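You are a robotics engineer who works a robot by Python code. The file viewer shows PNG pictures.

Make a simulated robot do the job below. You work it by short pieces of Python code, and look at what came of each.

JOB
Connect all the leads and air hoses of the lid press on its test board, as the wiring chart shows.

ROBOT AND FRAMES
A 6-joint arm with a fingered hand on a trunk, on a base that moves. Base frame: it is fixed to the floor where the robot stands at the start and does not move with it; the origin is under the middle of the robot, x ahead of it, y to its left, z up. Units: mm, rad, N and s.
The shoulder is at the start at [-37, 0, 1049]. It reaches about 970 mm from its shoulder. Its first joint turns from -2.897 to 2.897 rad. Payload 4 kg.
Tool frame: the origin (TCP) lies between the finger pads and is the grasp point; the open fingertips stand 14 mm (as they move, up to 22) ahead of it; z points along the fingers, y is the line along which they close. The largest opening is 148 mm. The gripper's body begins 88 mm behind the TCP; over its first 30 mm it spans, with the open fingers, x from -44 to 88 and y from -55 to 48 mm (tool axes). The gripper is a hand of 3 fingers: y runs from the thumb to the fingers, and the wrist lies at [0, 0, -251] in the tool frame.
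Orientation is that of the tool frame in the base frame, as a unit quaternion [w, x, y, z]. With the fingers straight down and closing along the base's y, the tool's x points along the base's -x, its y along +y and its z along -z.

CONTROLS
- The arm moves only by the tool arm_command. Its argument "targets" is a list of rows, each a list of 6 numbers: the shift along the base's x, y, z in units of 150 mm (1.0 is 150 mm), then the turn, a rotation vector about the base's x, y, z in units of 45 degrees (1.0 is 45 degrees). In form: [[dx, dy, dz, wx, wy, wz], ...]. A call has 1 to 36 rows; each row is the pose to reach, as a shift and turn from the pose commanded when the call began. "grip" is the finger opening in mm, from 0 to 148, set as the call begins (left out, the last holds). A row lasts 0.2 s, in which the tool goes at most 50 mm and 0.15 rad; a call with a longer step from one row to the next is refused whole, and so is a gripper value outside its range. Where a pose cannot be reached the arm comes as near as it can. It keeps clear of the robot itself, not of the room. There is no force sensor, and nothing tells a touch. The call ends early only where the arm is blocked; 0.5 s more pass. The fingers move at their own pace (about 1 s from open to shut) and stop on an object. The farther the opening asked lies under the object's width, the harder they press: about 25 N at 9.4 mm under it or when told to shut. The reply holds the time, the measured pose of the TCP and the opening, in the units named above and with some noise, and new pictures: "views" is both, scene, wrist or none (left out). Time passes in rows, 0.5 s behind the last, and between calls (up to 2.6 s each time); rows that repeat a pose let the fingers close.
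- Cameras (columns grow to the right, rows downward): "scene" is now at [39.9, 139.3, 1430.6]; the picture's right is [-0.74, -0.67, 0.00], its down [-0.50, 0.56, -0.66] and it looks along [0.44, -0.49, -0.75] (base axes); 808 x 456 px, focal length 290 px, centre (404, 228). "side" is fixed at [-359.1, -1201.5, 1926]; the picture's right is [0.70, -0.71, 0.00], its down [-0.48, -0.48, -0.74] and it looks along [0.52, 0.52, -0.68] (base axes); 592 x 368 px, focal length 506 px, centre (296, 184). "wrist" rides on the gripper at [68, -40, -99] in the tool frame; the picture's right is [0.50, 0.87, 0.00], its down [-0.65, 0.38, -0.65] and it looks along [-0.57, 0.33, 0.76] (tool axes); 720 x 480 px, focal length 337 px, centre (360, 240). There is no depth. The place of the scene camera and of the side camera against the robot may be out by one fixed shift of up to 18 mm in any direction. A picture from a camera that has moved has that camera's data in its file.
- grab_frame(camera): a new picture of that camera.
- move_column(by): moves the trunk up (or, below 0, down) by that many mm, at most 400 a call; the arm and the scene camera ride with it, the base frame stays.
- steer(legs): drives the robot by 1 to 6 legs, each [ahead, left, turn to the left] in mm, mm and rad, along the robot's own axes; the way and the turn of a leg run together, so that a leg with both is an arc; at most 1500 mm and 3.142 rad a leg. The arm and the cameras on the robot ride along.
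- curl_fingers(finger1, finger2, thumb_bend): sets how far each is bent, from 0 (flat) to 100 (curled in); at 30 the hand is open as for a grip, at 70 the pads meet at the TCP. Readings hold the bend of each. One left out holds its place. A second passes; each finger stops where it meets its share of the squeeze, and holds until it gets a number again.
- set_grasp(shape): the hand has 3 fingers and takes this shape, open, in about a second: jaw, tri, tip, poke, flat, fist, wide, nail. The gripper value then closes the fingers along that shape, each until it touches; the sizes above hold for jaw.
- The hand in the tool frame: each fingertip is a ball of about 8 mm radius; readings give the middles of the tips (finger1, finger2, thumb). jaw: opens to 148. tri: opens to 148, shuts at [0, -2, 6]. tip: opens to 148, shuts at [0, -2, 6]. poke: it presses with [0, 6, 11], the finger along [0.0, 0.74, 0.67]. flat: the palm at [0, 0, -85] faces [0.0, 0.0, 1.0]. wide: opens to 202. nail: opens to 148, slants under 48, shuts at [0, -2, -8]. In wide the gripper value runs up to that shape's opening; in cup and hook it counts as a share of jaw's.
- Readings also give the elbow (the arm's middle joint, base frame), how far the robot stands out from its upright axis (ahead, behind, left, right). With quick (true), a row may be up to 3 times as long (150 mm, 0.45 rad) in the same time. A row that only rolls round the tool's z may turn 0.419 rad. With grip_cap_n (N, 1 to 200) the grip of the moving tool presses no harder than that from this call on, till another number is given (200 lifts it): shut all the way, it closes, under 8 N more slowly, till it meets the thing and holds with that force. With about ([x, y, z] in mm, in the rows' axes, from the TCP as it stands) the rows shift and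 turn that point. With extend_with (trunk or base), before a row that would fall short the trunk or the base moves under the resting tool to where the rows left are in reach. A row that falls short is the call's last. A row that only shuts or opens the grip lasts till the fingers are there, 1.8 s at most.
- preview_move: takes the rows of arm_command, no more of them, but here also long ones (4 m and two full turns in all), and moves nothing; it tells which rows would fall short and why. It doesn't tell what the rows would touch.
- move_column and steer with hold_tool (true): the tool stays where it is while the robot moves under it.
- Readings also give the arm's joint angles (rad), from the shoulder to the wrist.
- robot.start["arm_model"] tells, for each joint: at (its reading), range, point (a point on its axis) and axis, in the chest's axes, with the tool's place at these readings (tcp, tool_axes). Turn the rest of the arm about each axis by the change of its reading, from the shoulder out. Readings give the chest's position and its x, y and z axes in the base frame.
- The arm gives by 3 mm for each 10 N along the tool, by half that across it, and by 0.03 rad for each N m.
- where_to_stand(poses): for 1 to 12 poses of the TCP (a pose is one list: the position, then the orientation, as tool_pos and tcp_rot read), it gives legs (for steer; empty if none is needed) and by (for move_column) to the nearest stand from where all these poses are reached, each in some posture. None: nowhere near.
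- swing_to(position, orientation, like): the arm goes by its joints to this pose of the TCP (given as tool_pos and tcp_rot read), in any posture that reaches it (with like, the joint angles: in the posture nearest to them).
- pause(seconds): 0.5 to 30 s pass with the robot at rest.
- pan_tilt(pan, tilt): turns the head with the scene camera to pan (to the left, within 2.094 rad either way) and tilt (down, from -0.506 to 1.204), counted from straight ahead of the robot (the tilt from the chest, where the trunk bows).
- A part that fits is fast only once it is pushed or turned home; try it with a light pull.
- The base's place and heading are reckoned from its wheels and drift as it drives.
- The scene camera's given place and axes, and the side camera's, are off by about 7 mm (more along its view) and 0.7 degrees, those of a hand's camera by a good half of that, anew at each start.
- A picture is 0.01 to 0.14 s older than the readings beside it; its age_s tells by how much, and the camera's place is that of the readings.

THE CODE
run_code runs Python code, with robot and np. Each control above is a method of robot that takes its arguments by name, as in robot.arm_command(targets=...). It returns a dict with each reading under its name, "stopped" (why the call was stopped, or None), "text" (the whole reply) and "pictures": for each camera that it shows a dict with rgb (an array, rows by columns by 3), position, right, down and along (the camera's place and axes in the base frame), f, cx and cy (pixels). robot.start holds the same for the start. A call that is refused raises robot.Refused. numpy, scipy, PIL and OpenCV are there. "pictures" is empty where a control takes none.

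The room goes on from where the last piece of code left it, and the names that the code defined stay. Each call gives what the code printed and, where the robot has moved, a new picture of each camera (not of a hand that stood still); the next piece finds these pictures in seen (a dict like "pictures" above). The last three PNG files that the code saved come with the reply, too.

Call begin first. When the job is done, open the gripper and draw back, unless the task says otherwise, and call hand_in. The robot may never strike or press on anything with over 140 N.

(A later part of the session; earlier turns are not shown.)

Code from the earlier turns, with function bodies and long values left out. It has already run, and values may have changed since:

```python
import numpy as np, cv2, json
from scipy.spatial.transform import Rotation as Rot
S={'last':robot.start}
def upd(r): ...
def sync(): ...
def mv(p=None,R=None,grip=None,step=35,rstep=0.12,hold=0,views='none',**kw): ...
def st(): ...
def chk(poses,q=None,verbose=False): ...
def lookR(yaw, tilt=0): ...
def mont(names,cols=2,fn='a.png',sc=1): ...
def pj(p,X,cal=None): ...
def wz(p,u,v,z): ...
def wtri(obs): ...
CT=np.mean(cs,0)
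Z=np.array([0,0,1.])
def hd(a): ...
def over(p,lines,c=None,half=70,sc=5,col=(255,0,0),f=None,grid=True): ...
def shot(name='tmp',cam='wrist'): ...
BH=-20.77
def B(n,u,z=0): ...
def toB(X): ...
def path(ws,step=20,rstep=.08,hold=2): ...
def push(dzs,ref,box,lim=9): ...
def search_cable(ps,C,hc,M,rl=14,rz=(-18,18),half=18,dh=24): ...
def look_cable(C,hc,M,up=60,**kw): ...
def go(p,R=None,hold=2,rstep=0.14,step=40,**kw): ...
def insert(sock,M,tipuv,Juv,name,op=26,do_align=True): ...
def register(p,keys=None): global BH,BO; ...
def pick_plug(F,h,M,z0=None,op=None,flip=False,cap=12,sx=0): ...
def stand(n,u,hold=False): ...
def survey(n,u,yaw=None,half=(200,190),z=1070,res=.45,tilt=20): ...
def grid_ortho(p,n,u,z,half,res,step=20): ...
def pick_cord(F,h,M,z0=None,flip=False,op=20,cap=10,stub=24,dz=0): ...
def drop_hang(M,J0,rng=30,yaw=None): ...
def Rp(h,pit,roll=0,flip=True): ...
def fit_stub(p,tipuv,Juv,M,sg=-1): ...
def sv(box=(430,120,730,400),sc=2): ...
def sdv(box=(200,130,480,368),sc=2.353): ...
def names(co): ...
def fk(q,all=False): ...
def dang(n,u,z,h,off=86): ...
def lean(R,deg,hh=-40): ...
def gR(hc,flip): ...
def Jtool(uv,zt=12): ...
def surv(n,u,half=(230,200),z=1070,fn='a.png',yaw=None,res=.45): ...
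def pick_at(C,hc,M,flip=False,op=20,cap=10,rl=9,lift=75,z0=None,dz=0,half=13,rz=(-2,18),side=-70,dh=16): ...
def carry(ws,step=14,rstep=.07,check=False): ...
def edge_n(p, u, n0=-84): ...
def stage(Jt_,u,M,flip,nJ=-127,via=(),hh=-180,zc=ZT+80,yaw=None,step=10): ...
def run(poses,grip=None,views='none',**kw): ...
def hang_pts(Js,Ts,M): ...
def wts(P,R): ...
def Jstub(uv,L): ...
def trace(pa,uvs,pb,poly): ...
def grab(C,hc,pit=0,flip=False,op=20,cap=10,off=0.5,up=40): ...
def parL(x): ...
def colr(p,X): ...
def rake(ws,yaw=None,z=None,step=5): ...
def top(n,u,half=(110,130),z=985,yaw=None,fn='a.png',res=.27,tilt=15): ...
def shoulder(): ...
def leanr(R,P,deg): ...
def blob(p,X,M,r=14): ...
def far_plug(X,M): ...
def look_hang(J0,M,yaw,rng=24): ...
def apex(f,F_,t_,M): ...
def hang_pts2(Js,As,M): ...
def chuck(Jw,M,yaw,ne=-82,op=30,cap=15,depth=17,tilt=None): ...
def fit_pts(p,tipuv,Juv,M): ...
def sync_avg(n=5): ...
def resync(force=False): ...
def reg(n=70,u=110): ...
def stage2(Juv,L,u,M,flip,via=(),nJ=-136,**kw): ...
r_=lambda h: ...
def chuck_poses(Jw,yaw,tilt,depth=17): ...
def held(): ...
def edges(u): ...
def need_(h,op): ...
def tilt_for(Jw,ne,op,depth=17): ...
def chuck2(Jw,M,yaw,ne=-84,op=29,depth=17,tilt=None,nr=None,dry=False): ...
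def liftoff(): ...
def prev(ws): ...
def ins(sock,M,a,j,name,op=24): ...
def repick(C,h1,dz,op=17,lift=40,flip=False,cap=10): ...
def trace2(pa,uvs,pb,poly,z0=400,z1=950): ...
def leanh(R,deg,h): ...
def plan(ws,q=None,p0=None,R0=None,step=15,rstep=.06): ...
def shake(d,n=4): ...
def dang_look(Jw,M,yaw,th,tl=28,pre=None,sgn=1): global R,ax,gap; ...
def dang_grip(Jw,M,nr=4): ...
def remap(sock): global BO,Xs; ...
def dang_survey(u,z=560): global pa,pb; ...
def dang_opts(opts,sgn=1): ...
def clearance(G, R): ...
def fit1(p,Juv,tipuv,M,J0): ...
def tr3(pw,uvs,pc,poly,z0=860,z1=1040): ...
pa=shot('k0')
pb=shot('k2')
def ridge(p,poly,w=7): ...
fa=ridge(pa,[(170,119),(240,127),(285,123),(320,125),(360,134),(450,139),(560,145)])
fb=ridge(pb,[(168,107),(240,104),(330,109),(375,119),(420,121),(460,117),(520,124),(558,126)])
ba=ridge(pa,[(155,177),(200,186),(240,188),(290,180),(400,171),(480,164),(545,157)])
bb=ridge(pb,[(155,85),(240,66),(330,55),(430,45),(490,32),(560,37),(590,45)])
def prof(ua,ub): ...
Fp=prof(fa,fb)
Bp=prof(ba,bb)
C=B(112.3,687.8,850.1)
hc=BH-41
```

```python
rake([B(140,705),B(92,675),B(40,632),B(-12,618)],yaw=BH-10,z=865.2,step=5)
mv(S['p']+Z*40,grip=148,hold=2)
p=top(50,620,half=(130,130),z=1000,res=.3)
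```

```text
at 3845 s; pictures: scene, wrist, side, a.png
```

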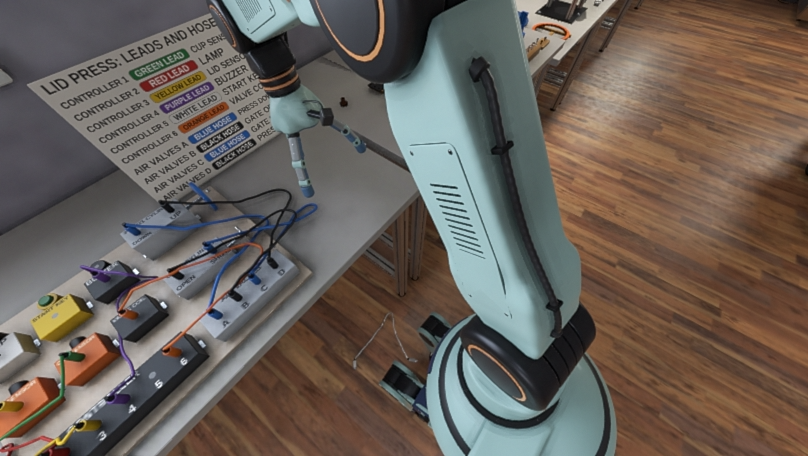

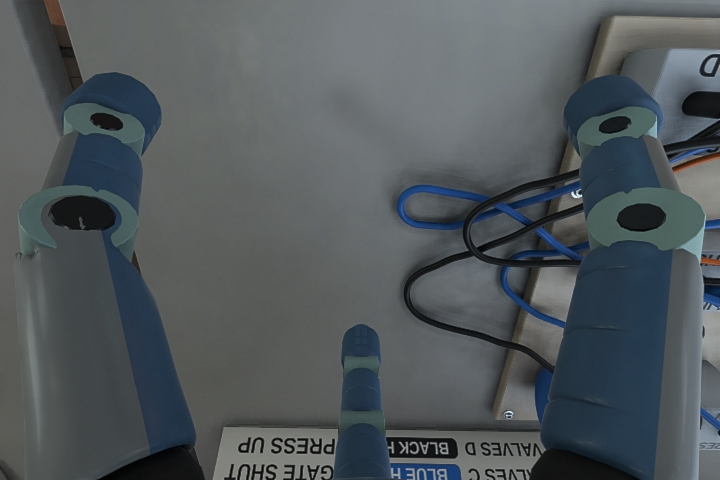

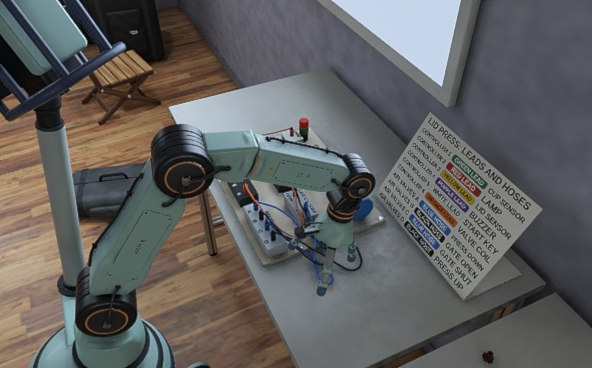

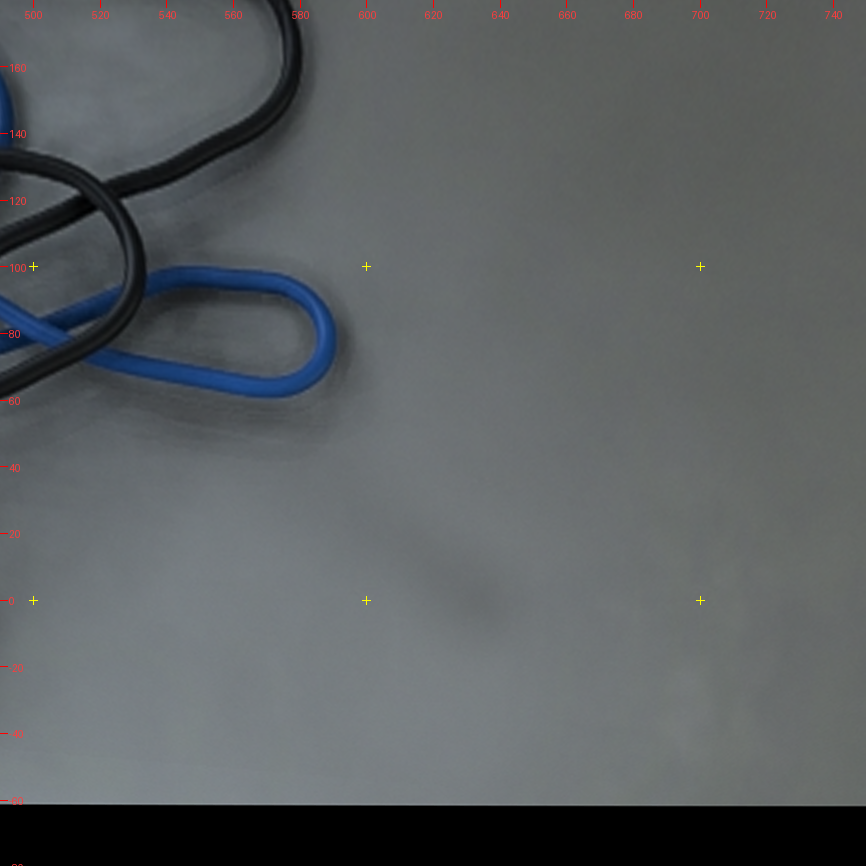

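```python
a=shot('sc','scene'); mont([over(a,[],c=(395,350),half=70,sc=7)],1)
for uv in [(355,364),(389,315),(413,360),(385,372),(425,320)]: print(uv,toB(wz(a,*uv,5)).round())
print(S['last']['text'])
print(robot.start['text'][:3000])
```

```text
(355, 364) [-70. 390.   5.]
(389, 315) [-55. 652.   5.]
(413, 360) [-267.  560.    5.]
(385, 372) [-197.  446.    5.]
(425, 320) [-208.  738.    5.]
clock: 3845.4
tool_pos: [178.7, -724.0, 1000.2]
tcp_rot: [-0.129, 0.427, 0.895, -0.013]
grip_width: 147.7
shape: jaw
bend: [30.0, 30.0, 30.0]
fingertips: [[71.1, 41.0, 6.1], [-70.5, 40.4, 6.2], [0.3, -81.7, 6.0]]
joint angles: [0.15, 0.302, 0.0, 1.552, -0.023, 1.365, -1.21]
elbow: [-39.2, -576.2, 1362.5]
joints allow a turn about the tool's z of: [4.189, -1.745]
trunk travel left (down, up): [-199.0, 118.0]
robot x, y, heading: [-186.7, -491.0, -0.392]
stands out: [543.0, 309.0, 343.0, 260.0]
chest position: [-249.3, -466.4, 1053.3]
chest axes: [[0.9106, -0.3724, -0.1791], [0.3785, 0.9256, 0.0], [0.1657, -0.0678, 0.9838]]
head pan, tilt: [-0.902, 1.0]
clock: 0.0
tool_pos: [233.6, -254.1, 1153.8]
tcp_rot: [0.0, 0.0, 1.0, -0.001]
grip_width: 147.8
shape: jaw
bend: [30.0, 30.0, 30.0]
fingertips: [[71.5, 40.6, 6.0], [-70.7, 41.4, 6.6], [-0.3, -81.9, 5.7]]
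joint angles: [0.899, -0.159, 0.0, 1.773, 0.143, 1.415, -2.484]
elbow: [15.1, 15.6, 1419.0]
trunk travel left (down, up): [-200.0, 117.0]
robot x, y, heading: [1.0, -1.0, 0.0]
stands out: [316.0, 309.0, 353.0, 346.0]
chest position: [-67.8, 0.6, 1053.9]
chest axes: [[0.9839, 0.0, -0.1789], [0.0, 1.0, 0.0], [0.1789, 0.0, 0.9839]]
head pan, tilt: [-0.838, 0.855]
at 3845 s; pictures: a.png
```

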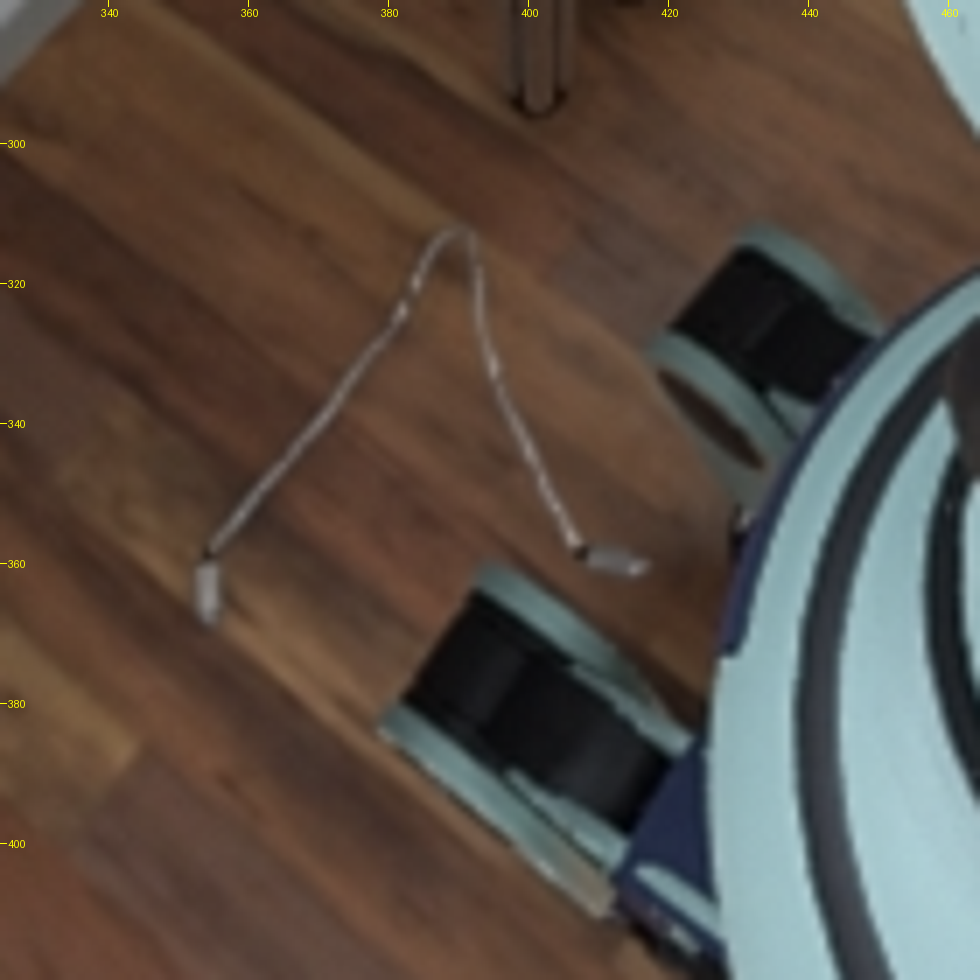

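```python
go(B(-60,600,1100),lookR(BH,0),grip=100)
r=upd(robot.pan_tilt(pan=2.09,tilt=0.9)); a1=shot('sc1','scene')
r=upd(robot.pan_tilt(pan=-2.09,tilt=0.9)); a2=shot('sc2','scene')
r=upd(robot.pan_tilt(pan=-0.9,tilt=1.0))
mont([a1['rgb'],a2['rgb']],2)
b=shot('sd','side'); print('case',toB(wz(b,115,200,0)).round(),toB(wz(b,80,215,0)).round(),toB(wz(b,160,200,0)).round())
def q4(R): 
    q=Rot.from_matrix(R).as_quat(); return [float(q[3]),float(q[0]),float(q[1]),float(q[2])]
for P in [B(-240,570,17),B(-70,420,17)]:
    print(robot.where_to_stand(poses=[P.tolist()+q4(lookR(BH,0))])['text'])
```

```text
case [-404. -944.    0.] [-592. -906.    0.] [-180. -840.    0.]
legs: None
by: None
legs: None
by: None
at 3856 s; pictures: scene, wrist, side, a.png
```

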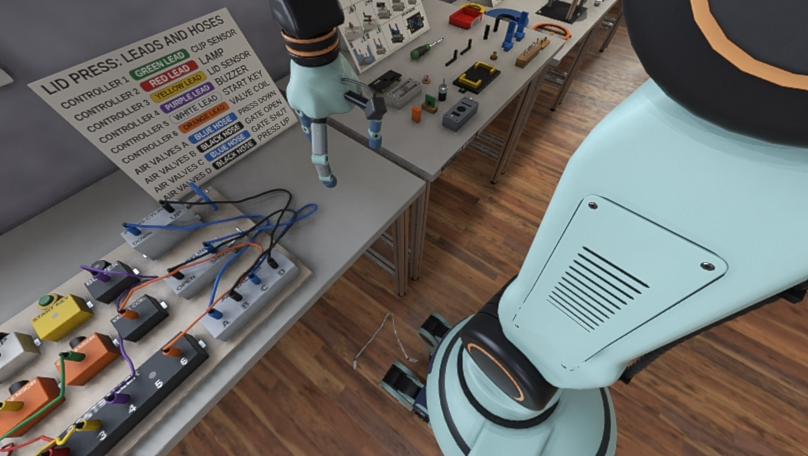

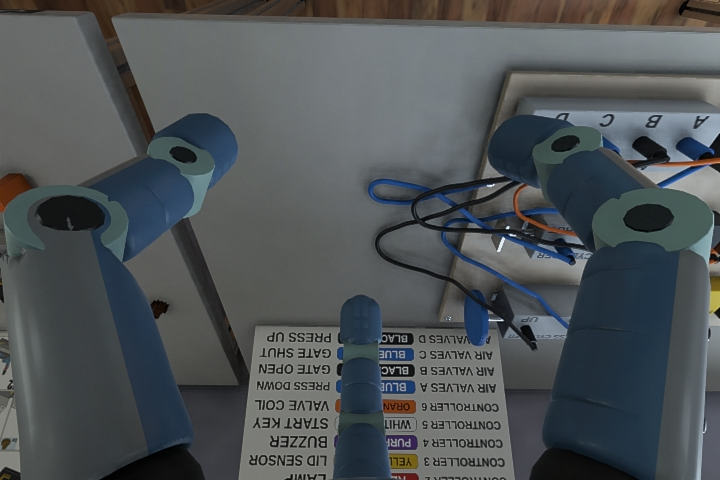

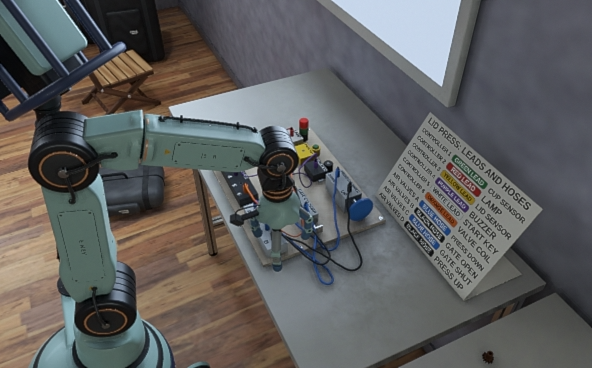

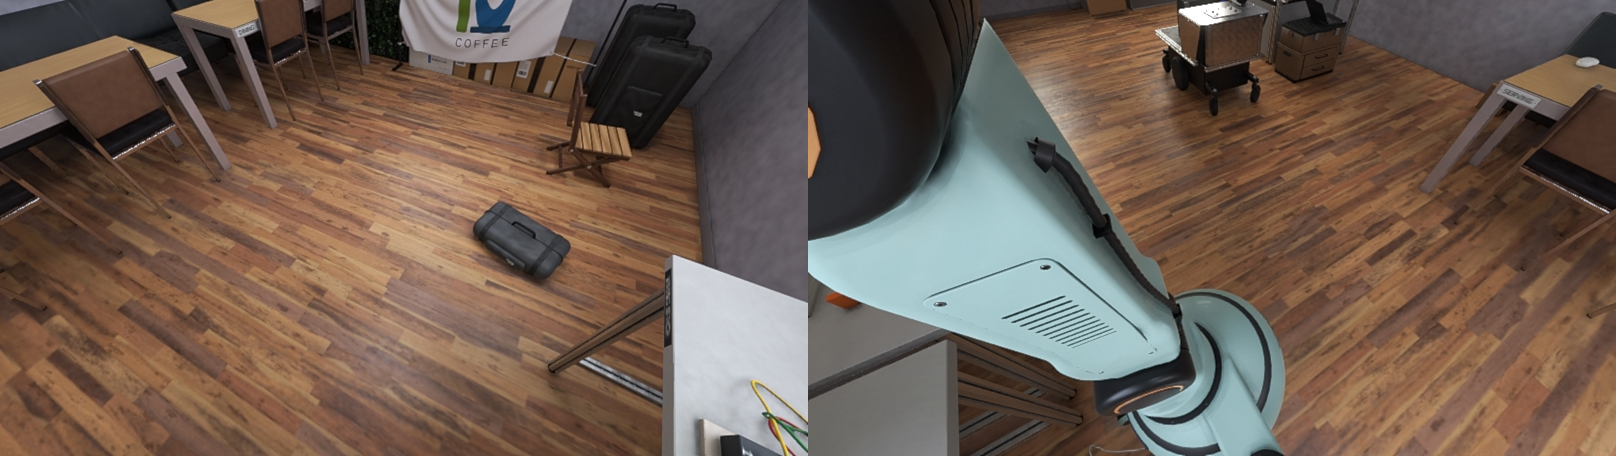

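```python
print(robot.start['arm_model'])
r=upd(robot.steer(legs=[[-520,0,0]])); sync(); x,y,h=r['robot x, y, heading']; print(toB([x,y,0]),h)
r=upd(robot.move_column(by=-199)); sync(); print(r['text'])
print(toB(shoulder()))
```

```text
{'at': [0.89884, -0.1583, 0.0, 1.77308, 0.14277, 1.41529, -2.48413], 'range': [[-2.86234, 2.86234], [-1.46608, 2.05949], [0.0, 0.0], [0.03491, 2.56563], [-2.86234, 2.86234], [-2.00713, 2.00713], [-3.00197, 3.00197]], 'point': [[30.0, 0.0, -167.5], [30.0, 0.0, 0.0], [19.0, 13.9, 110.9], [16.6, 16.8, 375.7], [86.5, -71.0, 408.8], [232.6, -254.7, 398.5], [245.2, -254.7, 329.6]], 'axis': [[0.0, 0.0, -1.0], [0.7826, 0.6225, 0.0], [0.0, 0.0, 0.0], [0.7826, 0.6225, 0.0], [0.6219, -0.7819, -0.0441], [0.7786, 0.6112, 0.1421], [0.1795, 0.0, -0.9838]], 'slides': [False, False, False, False, False, False, False], 'tcp': [277.6, -254.7, 151.8], 'tool_axes': [[-0.9838, -0.0002, -0.1795], [-0.0002, 1.0, 0.0], [0.1795, 0.0, -0.9838]]}
[-905.44  530.49    0.  ] -0.391
clock: 3861.9
tool_pos: [-381.2, -478.2, 901.1]
tcp_rot: [0.002, 0.433, 0.902, -0.002]
grip_width: 101.2
shape: jaw
bend: [43.0, 43.0, 43.0]
fingertips: [[49.9, 28.2, 6.0], [-50.7, 29.2, 6.0], [-0.4, -57.8, 5.4]]
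joint angles: [0.213, -0.318, 0.0, 1.977, 0.049, 1.241, -1.288]
elbow: [-659.4, -283.9, 1226.1]
trunk travel left (down, up): [0.0, 317.0]
robot x, y, heading: [-665.5, -298.1, -0.391]
stands out: [413.0, 307.0, 343.0, 260.0]
chest position: [-703.7, -282.5, 858.1]
chest axes: [[0.8963, -0.3715, -0.2423], [0.3829, 0.9238, 0.0], [0.2238, -0.0928, 0.9702]]
head pan, tilt: [-0.901, 1.0]
[-917.91  530.47  850.83]
at 3862 s; pictures: scene, wrist, side
```

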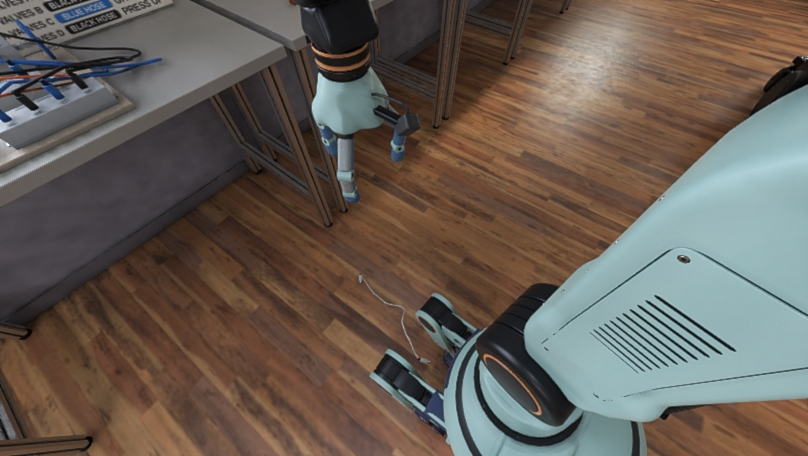

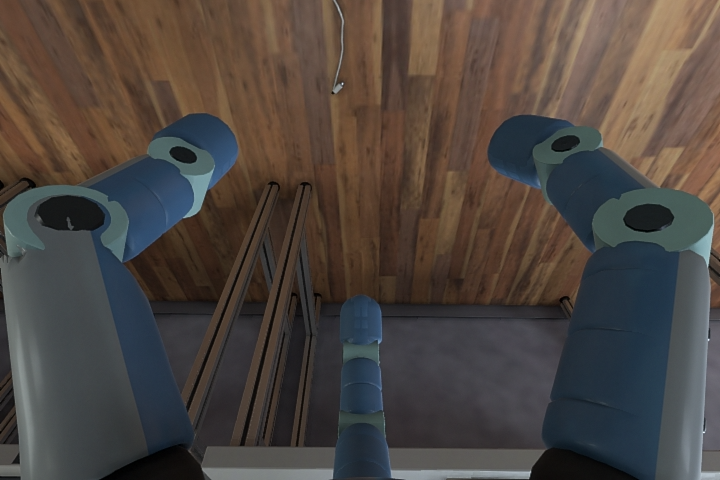

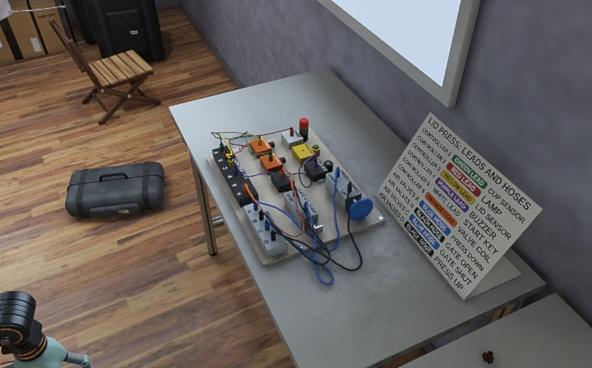

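```python
ws=[(B(-500,530,800),lookR(BH,25))]
print(chk(plan(ws))); prev(ws)
go(*ws[0],grip=148,hold=4); sync_avg(2); pa=shot('d1'); a=shot('sc','scene')
mont([over(a,[],c=(400,320),half=80,sc=5)],1)
```

```text
(np.float64(0.5208698010495079), np.float64(0.058915850119257845), array([-0.02,  0.23,  0.  ,  1.62, -0.  ,  1.49, -1.04]))
every row is in reach
fingertips at the last pose, as now bent (base frame): [[-294.0, -388.0, 807.0], [-240.0, -463.0, 770.0], [-331.0, -481.0, 807.0]]
sync [ 1.76 -0.09 -1.1 ] [-0.19  0.25  0.13]
at 3865 s; pictures: scene, wrist, side, a.png
```

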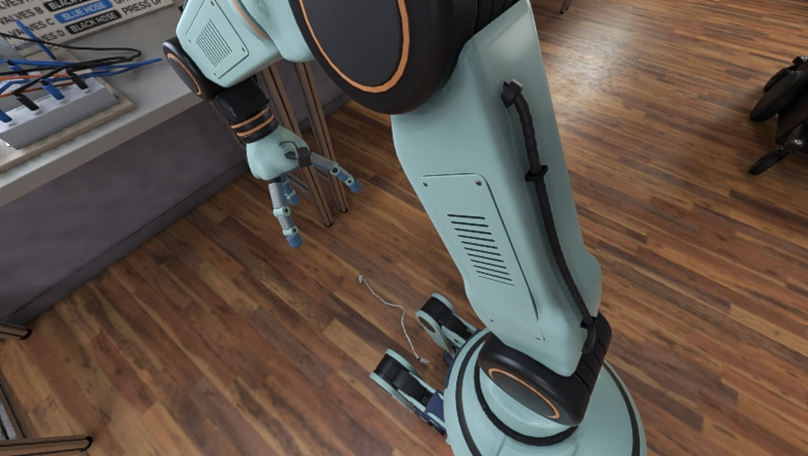

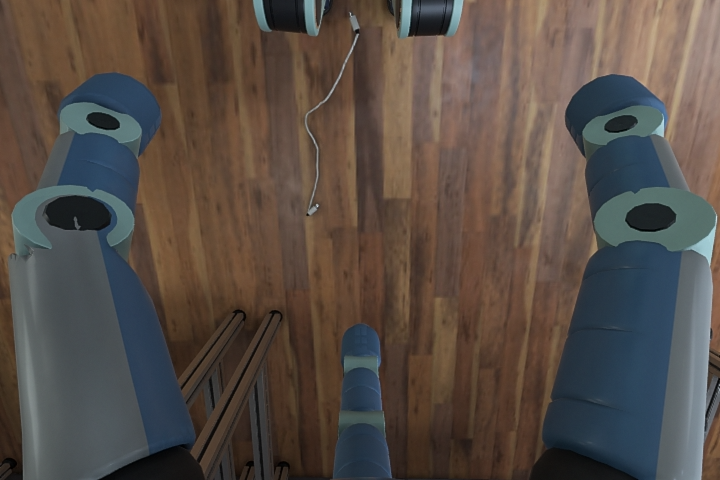

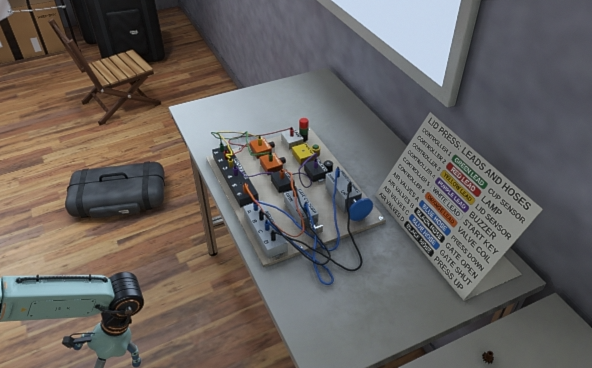

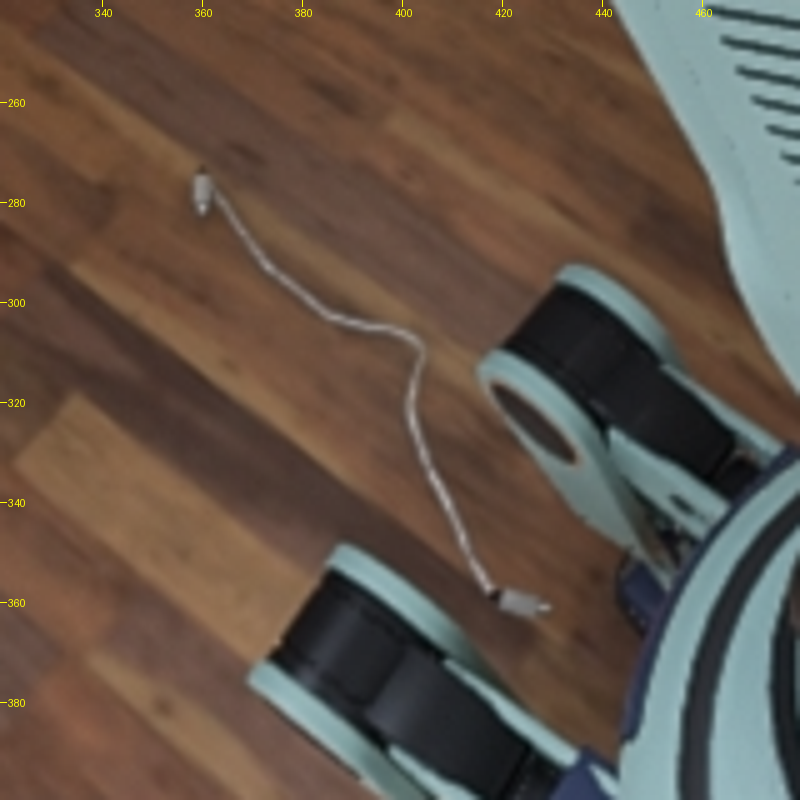

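```python
for nm,uw,us in [('near J',(357.5,32),(418.5,358.5)),('near tip',(351,13),(429,361)),('far J',(307.5,214),(360,273.5)),('far tip',(320,204),(360,282)),('kink',(306,115),(403.5,309))]:
    X,e=wtri([(pa,*uw),(a,*us)]); print(nm,toB(X).round(),e,'floor',toB(wz(pa,*uw,7)).round(),toB(wz(a,*us,7)).round())
X,e=wtri([(pa,*(311,34)),(a,416,313)]); print('knee R',toB(X).round(),e)
mont([over(pa,[],c=(340,110),half=120,sc=4)],1)
```

```text
near J [-765.  535.   92.] [[0.5, 0.2], [0.3, -0.2]] floor [-789.  537.    7.] [-760.  546.    7.]
near tip [-799.  550.   97.] [[0.2, 0.1], [0.1, -0.1]] floor [-829.  552.    7.] [-797.  563.    7.]
far J [-350.  672.   26.] [[0.2, 0.1], [0.1, -0.1]] floor [-347.  675.    7.] [-343.  676.    7.]
far tip [-380.  638.   36.] [[-0.4, -0.2], [-0.3, 0.1]] floor [-374.  640.    7.] [-370.  646.    7.]
kink [-601.  664.   21.] [[0.9, 0.3], [0.4, -0.3]] floor [-603.  668.    7.] [-598.  665.    7.]
knee R [-695.  605.  328.] [[1.5, 0.6], [0.6, -0.5]]
at 3865 s; pictures: a.png
```

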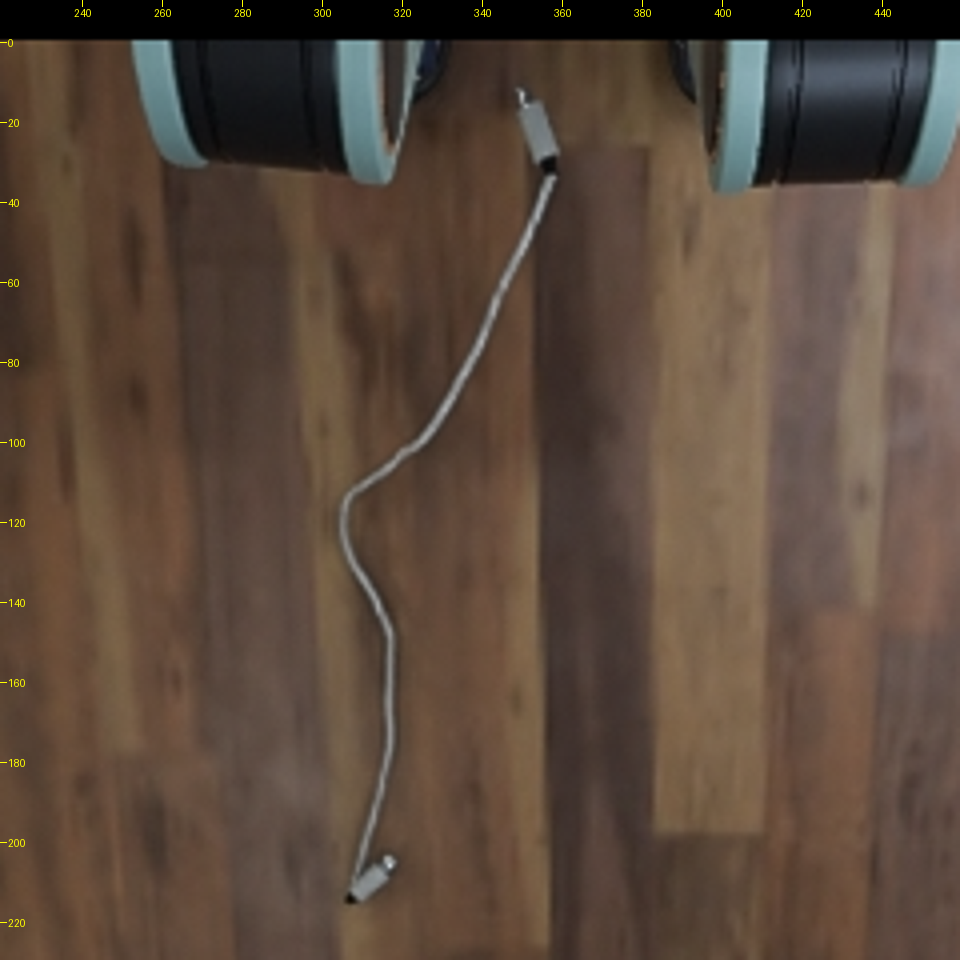

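```python
sh=shoulder(); HH=np.degrees(S['last']['robot x, y, heading'][2]); print(sh,HH)
def pv(ws):
    rows=[np.r_[(p-S['p'])/150,Rot.from_matrix(R@S['R'].T).as_rotvec()/(np.pi/4)].tolist() for p,R in ws]
    return robot.preview_move(targets=rows)
for ang in (0,25):
  for d in (340,380,420):
    P=sh+hd(HH+ang)*d; R=lookR(HH+ang,0)
    ws=[(np.r_[(sh+hd(HH+ang)*450)[:2],500],R)]+[(np.r_[P[:2],z],R) for z in (150,100,70,50,35,25,15)]
    r=pv(ws); print(ang,d,r['text'][:900],'\n')
```

```text
[-676.81 -293.64  850.93] -22.40264978961519
0 340 every row is in reach
fingertips at the last pose, as now bent (base frame): [[-374.0, -341.0, 10.0], [-287.0, -454.0, 10.0], [-428.0, -473.0, 11.0]] 

0 380 every row is in reach
fingertips at the last pose, as now bent (base frame): [[-337.0, -356.0, 10.0], [-250.0, -470.0, 10.0], [-391.0, -488.0, 11.0]] 

0 420 every row is in reach
fingertips at the last pose, as now bent (base frame): [[-300.0, -371.0, 10.0], [-213.0, -485.0, 10.0], [-354.0, -503.0, 11.0]] 

25 340 every row is in reach
fingertips at the last pose, as now bent (base frame): [[-383.0, -208.0, 10.0], [-256.0, -274.0, 10.0], [-376.0, -351.0, 11.0]] 

25 380 every row is in reach
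fingertips at the last pose, as now bent (base frame): [[-343.0, -207.0, 10.0], [-216.0, -273.0, 10.0], [-336.0, -349.0, 11.0]] 

25 420 every row is in reach
fingertips at the last pose, as now bent (base frame): [[-303.0, -205.0, 10.0], [-176.0, -271.0, 10.0], [-296.0, -347.0, 11.0]]
at 3865 s; pictures: scene, wrist, side
```

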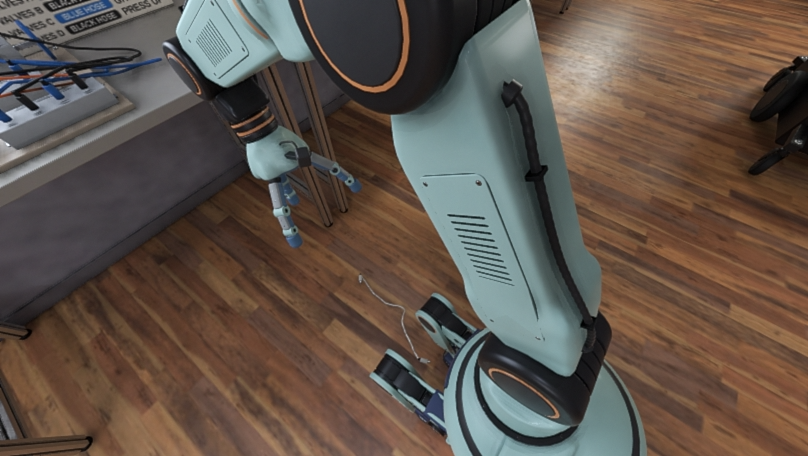

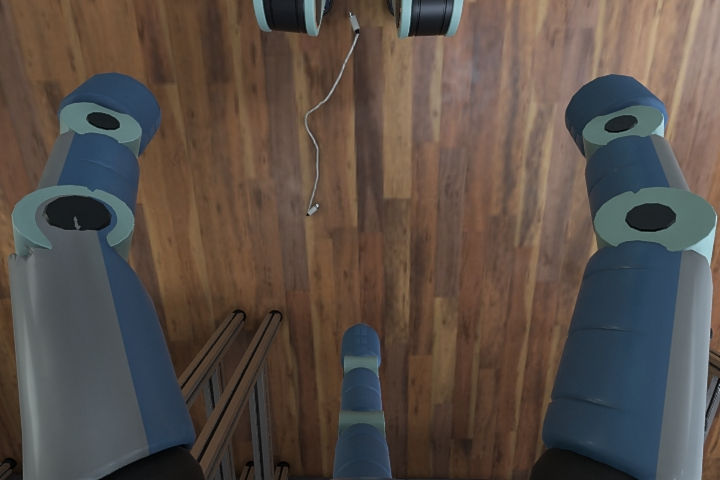

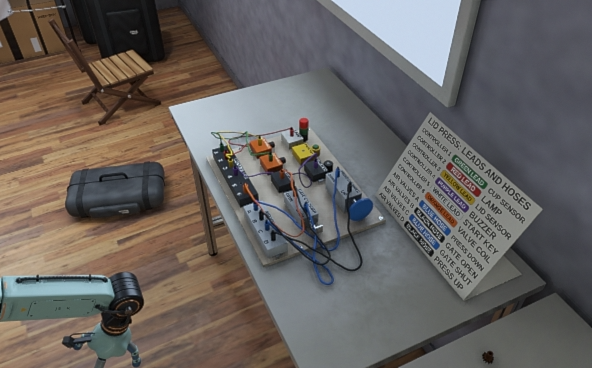

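```python
for ang in (0,-14):
  for d in (380,420,460,500,550,590):
    P=sh+hd(HH+ang)*d; R=lookR(HH+ang,0)
    ws=[(np.r_[(sh+hd(HH+ang)*450)[:2],500],R)]+[(np.r_[P[:2],z],R) for z in (150,100,70,50,35,25,14)]
    r=pv(ws); c=chk(plan(ws)); print(ang,d,r['text'].split('fingertips at')[0][:500].strip(),'| mine %.2f'%c[0],c[2].round(2))
```

```text
0 380 every row is in reach | mine 0.09 [-0.    1.97  0.    0.74 -0.    0.19 -1.05]
0 420 every row is in reach | mine -0.03 [-0.    2.09  0.    0.39 -0.    0.42 -1.05]
0 460 would fall short: row 6, 7, 8 (row 6: joint 2 at its end (1 is at the shoulder); short by 3.0 mm and 0.0 rad; no clear posture reaches the last pose from here; with extend_with the robot looks for a place from which the rows are in reach) | mine -9.00 [-0.    2.37  0.   -0.28 -0.    0.8  -1.05]
0 500 would fall short: row 4, 5, 6, 7, 8 (row 4: joint 2 at its end (1 is at the shoulder); short by 3.0 mm and 0.0 rad; no clear posture reaches the last pose from here; with extend_with the robot looks for a place from which the rows are in reach) | mine -9.00 [-0.    2.09  0.    0.2  -0.    0.6  -1.05]
0 550 would fall short: row 3, 4, 5, 6, 7, 8 (row 3: the arm is stretched; short by 25.0 mm and 0.0 rad; no clear posture reaches the last pose from here; with extend_with the robot looks for a place from which the rows are in reach) | mine -9.00 [-0.    2.05  0.    0.2  -0.    0.64 -1.05]
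0 590 would fall short: row 2, 3, 4, 5, 6, 7, 8 (row 2: the arm is stretched; short by 19.0 mm and 0.0 rad; no clear posture reaches the last pose from here; with extend_with the robot looks for a place from which the rows are in reach) | mine -9.00 [-0.    2.    0.    0.23 -0.    0.66 -1.05]
-14 380 would fall short: row 2 (row 2: joint 6 at its end (1 is at the shoulder); short by 67.0 mm and 0.017 rad; another posture of the arm reaches the last pose; with extend_with the robot looks for a place from which the rows are in reach) | mine -0.49 [ 0.18  1.97  0.    0.74  0.23  0.19 -1.21]
-14 420 every row is in reach | mine -0.03 [ 0.19  2.09  0.    0.39  0.11  0.42 -1.09]
-14 460 would fall short: row 6, 7, 8 (row 6: joint 2 at its end (1 is at the shoulder); short by 4.0 mm and 0.0 rad; no clear posture reaches the last pose from here; with extend_with the robot looks for a place from which the rows are in reach) | mine -9.00 [ 0.19  2.07  0.    0.35  0.08  0.48 -1.06]
-14 500 would fall short: row 5, 6, 7, 8 (row 5: joint 2 at its end (1 is at the shoulder); short by 22.0 mm and 0.0 rad; no clear posture reaches the last pose from here; with extend_with the robot looks for a place from which the rows are in reach) | mine -9.00 [ 0.19  1.86  0.    0.7   0.08  0.33 -1.07]
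-14 550 would fall short: row 3, 4, 5, 6, 7, 8 (row 3: the arm is stretched; short by 25.0 mm and 0.0 rad; no clear posture reaches the last pose from here; with extend_with the robot looks for a place from which the rows are in reach) | mine -9.00 [ 0.2   2.29  0.   -0.28  0.04  0.88 -1.01]
-14 590 would fall short: row 2, 3, 4, 5, 6, 7, 8 (row 2: the arm is stretched; short by 19.0 mm and 0.0 rad; no clear posture reaches the last pose from here; with extend_with the robot looks for a place from which the rows are in reach) | mine -9.00 [ 0.2   2.02  0.    0.2   0.04  0.68 -1.03]
at 3865 s; pictures: scene, wrist, side
```

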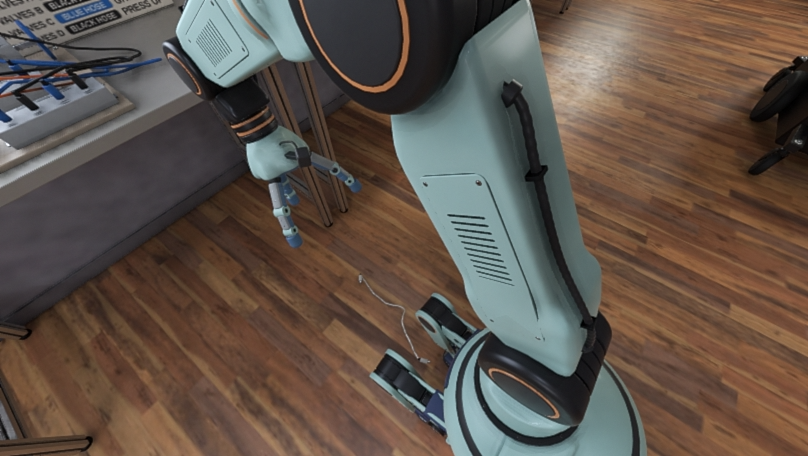

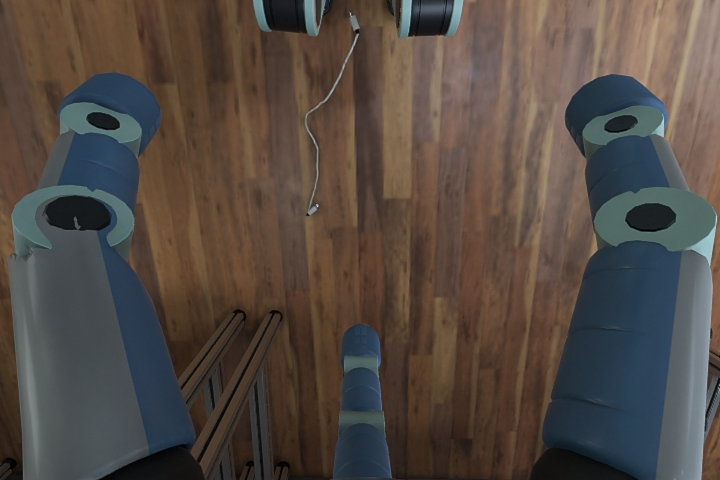

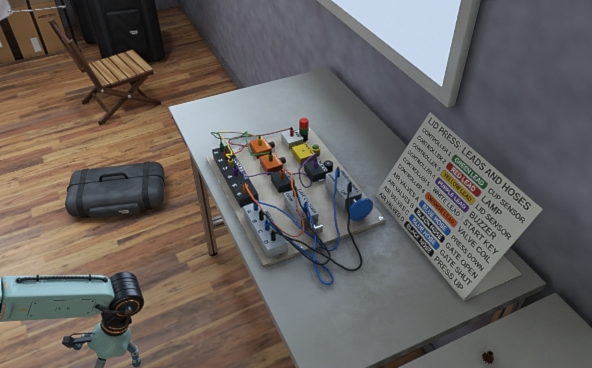

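```python
w1=[(B(-490,545,600),lookR(BH+20,15)),(B(-490,560,330),lookR(BH+60,0))]
w2=[(B(-490,620,330),lookR(BH-10,10)),(B(-520,690,330),lookR(BH-70,0))]
for ws in (w1,w1+w2):
    c=chk(plan(ws)); print('%.2f %.2f'%c[:2],c[2].round(2)); print(pv(ws)['text'].split('fingertips at')[0][:400])
print([toB(p+R@CT).round() for p,R in w1+w2])
```

```text
0.57 0.21 [ 0.04  1.03  0.    1.8   0.17  0.06 -2.32]
every row is in reach

0.57 0.21 [ 0.32  1.05  0.    1.8   0.91  0.1  -1.06]
every row is in reach

[array([-539.,  565.,  716.]), array([-529.,  631.,  428.]), array([-552.,  611.,  440.]), array([-549.,  615.,  428.])]
at 3865 s; pictures: scene, wrist, side
```

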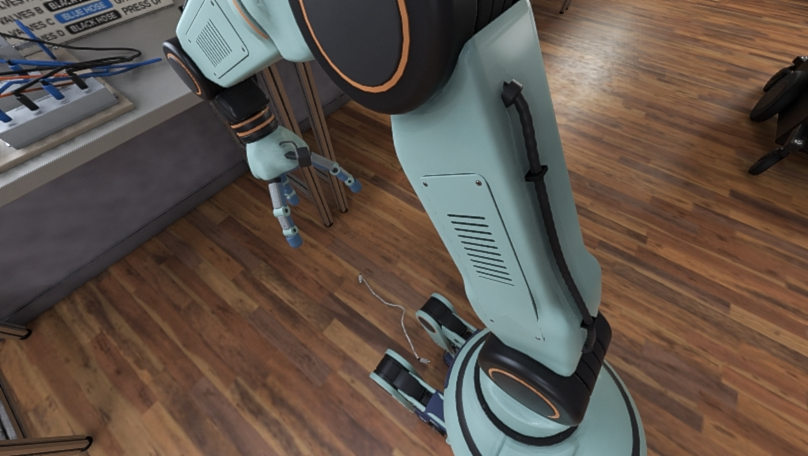

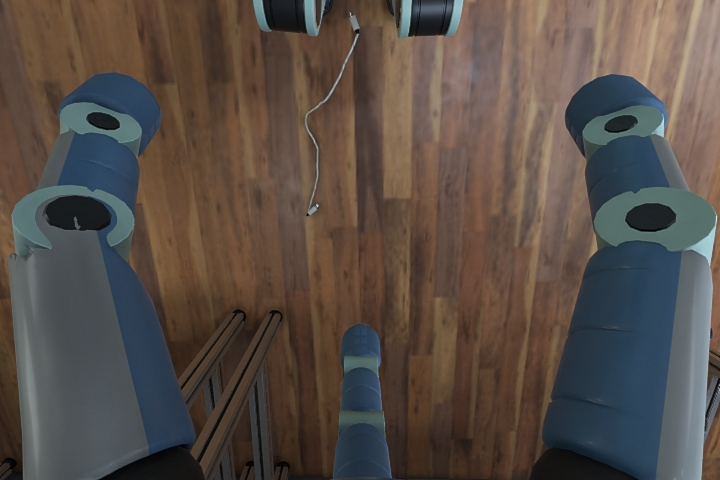

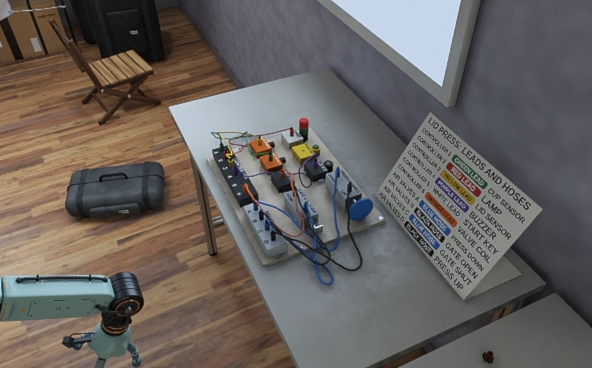

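```python
w1=[(B(-520,490,380),lookR(BH,30))]; w2=[(B(-520,750,380),lookR(BH,30))]
for ws in (w1,w1+w2):
    c=chk(plan(ws)); print('%.2f %.2f'%c[:2],c[2].round(2)); print(pv(ws)['text'].split('fingertips at')[0][:400])
run(path(w1,step=25,hold=4)); sync_avg(3); pa=shot('d1')
run(path(w2,step=25,hold=4)); sync_avg(3); pb=shot('d2'); st()
mont([pa['rgb'],pb['rgb']],2,sc=1.3)
```

```text
0.55 0.04 [-0.09  1.07  0.    1.48  0.02  0.87 -0.99]
every row is in reach

0.55 0.04 [ 0.35  1.15  0.    1.29 -0.13  0.97 -1.33]
every row is in reach

sync [0.31 1.07 0.2 ] [ 0.15 -0.22 -0.28]
sync [ 0.34 -1.11  0.3 ] [ 0.05 -0.17 -0.26]
t 3874.9 pos [-385.6 -643.9  380.3] err [-0.03  0.    0.  ] rerr [-0.  0. -0.] g 147.1 q [0.353, 1.147, 0.0, 1.288, -0.122, 0.969, -1.333]
at 3875 s; pictures: scene, wrist, side, a.png
```

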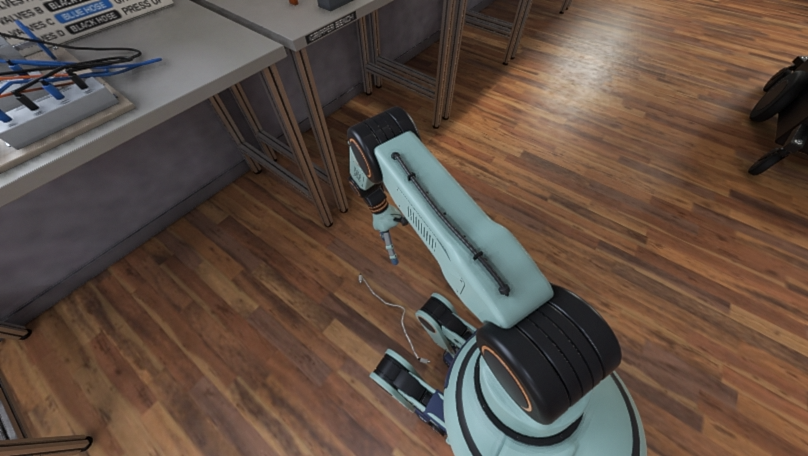

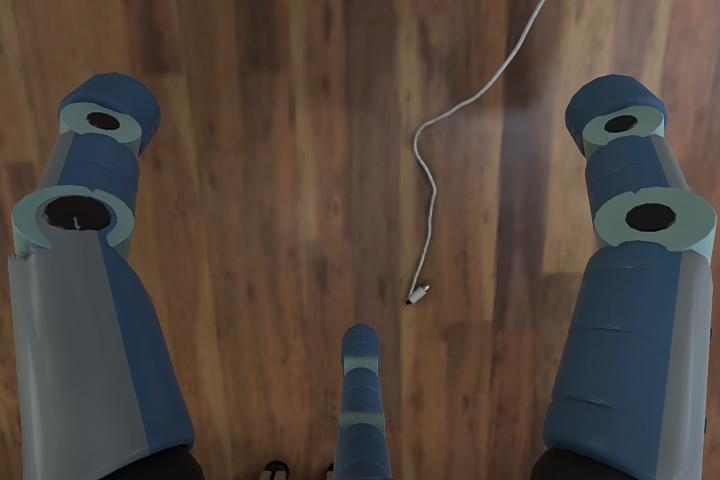

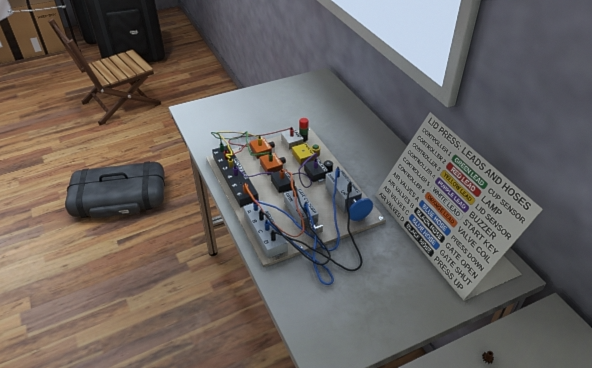

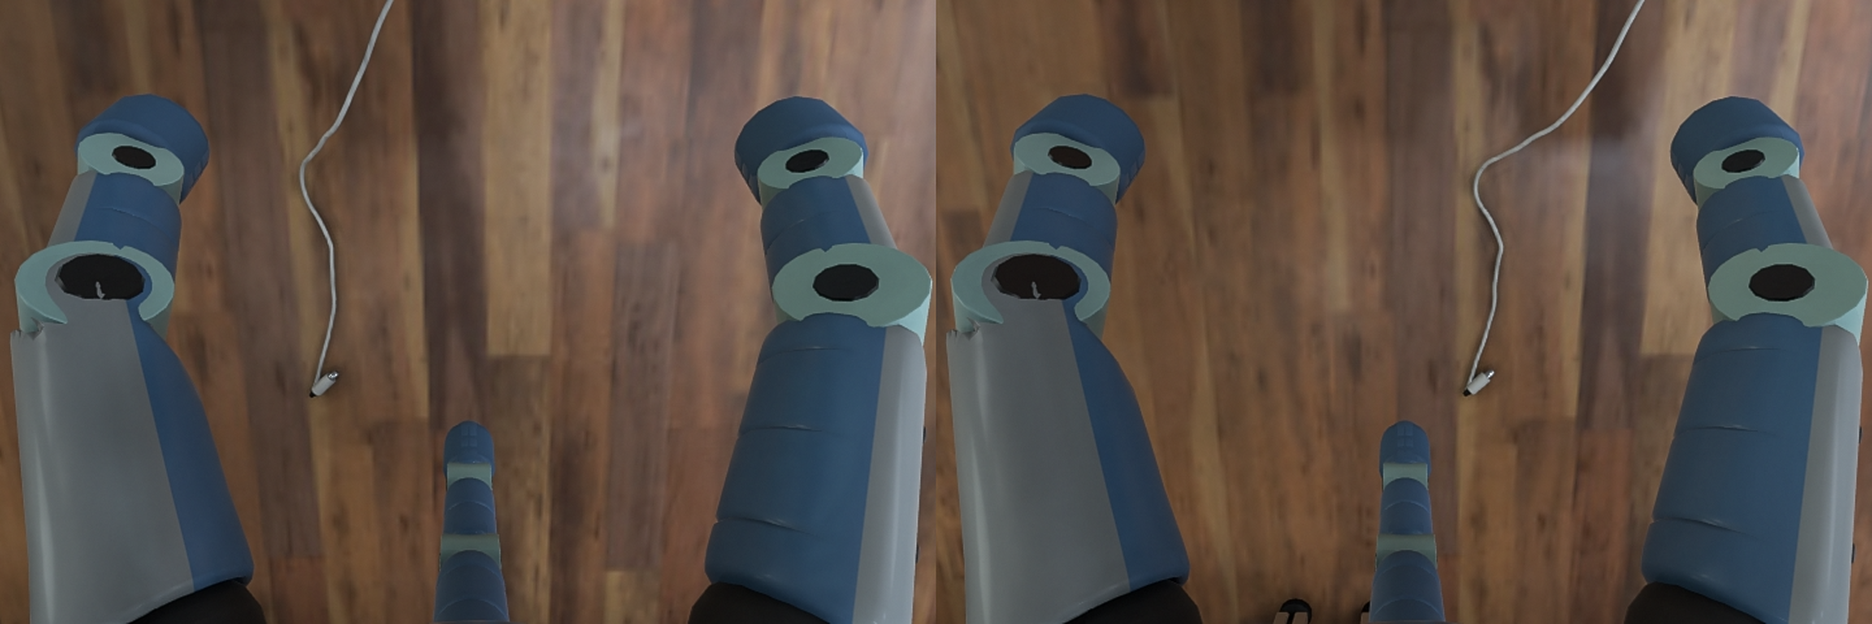

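```python
def rowridge(p,poly,w=6):
    poly=np.array(poly,float); g=cv2.GaussianBlur(p['rgb'][...,2].astype(np.float32),(0,0),.7); out=[]
    for v in np.arange(int(poly[0,1]),int(poly[-1,1]),2):
        u0=int(round(np.interp(v,poly[:,1],poly[:,0]))); us=np.arange(u0-w,u0+w+1); pr=g[int(v),us]; pr=np.maximum(pr-(pr.max()+np.median(pr))/2,0)
        out.append(((us*pr).sum()/pr.sum(),v))
    return np.array(out)
ra=rowridge(pa,[(300,1),(283,42),(262,90),(250,106),(236,123),(233,138),(240,156),(254,185),(258,230),(252,265),(245,292)])
rb=rowridge(pb,[(543,1),(520,42),(495,78),(475,97),(445,114),(422,126),(415,142),(422,162),(435,188),(429,235),(420,265),(411,292)],w=8)
def prof2(pa,ua,pb,ub,z0=-20,z1=130):
    out=[]
    for uv in ua:
        zs=np.arange(z0,z1,.25); Xs_=np.array([wz(pa,*uv,z) for z in zs]); q=pj(pb,Xs_)
        A_,B_=ub[:-1],ub[1:]; t=np.clip(((q[:,None]-A_)*(B_-A_)).sum(2)/((B_-A_)**2).sum(1),0,1)
        d=np.linalg.norm(q[:,None]-(A_+t[...,None]*(B_-A_)),axis=2).min(1); k=d.argmin(); out.append(Xs_[k])
    return np.array(out)
Cw=prof2(pa,ra[1::4],pb,rb); sh=shoulder()
for X in Cw: print(toB(X).round(1),round(np.linalg.norm((X-sh)[:2])))
mont([over(pa,[],c=(250,290),half=30,sc=10),over(pb,[],c=(418,290),half=30,sc=10)])
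```

```text
[-722.7  552.7   98. ] 196
[-714.6  557.2   99. ] 205
[-706.7  561.5   99.2] 213
[-698.9  565.3   99.2] 222
[-691.2  568.9   98.8] 230
[-683.6  572.1   97.5] 238
[-675.7  576.4   97.2] 247
[-668.1  581.2   95.5] 255
[-660.6  586.2   93. ] 263
[-653.1  591.5   89.8] 272
[-645.5  597.    86. ] 280
[-638.1  603.2   80.8] 289
[-630.4  611.8   75.2] 299
[-623.9  625.5   62. ] 309
[-616.7  637.    49.2] 320
[-609.8  654.1   29.8] 332
[-601.9  665.4   11. ] 344
[-592.1  669.5    1.5] 354
[-581.5  669.9   -4.5] 364
[-570.3  667.    -6. ] 373
[-558.8  660.1   -3.8] 382
[-547.2  653.     0. ] 390
[-535.7  647.5    2. ] 400
[-524.2  642.8    3.8] 409
[-512.7  641.5    5.8] 420
[-500.7  643.1    2. ] 432
[-488.5  644.3   -1.8] 444
[-476.3  645.1   -3.2] 456
[-463.9  645.    -4.2] 468
[-451.8  645.3   -3. ] 480
[-439.7  647.8   -1.8] 492
[-427.1  651.1   -2.5] 505
[-414.5  654.4   -2.2] 518
[-402.4  658.1   -0.2] 531
[-389.5  662.8   -0.8] 545
[-376.8  666.6    0. ] 558
[-361.1  662.5   -7.5] 572
at 3875 s; pictures: a.png
```

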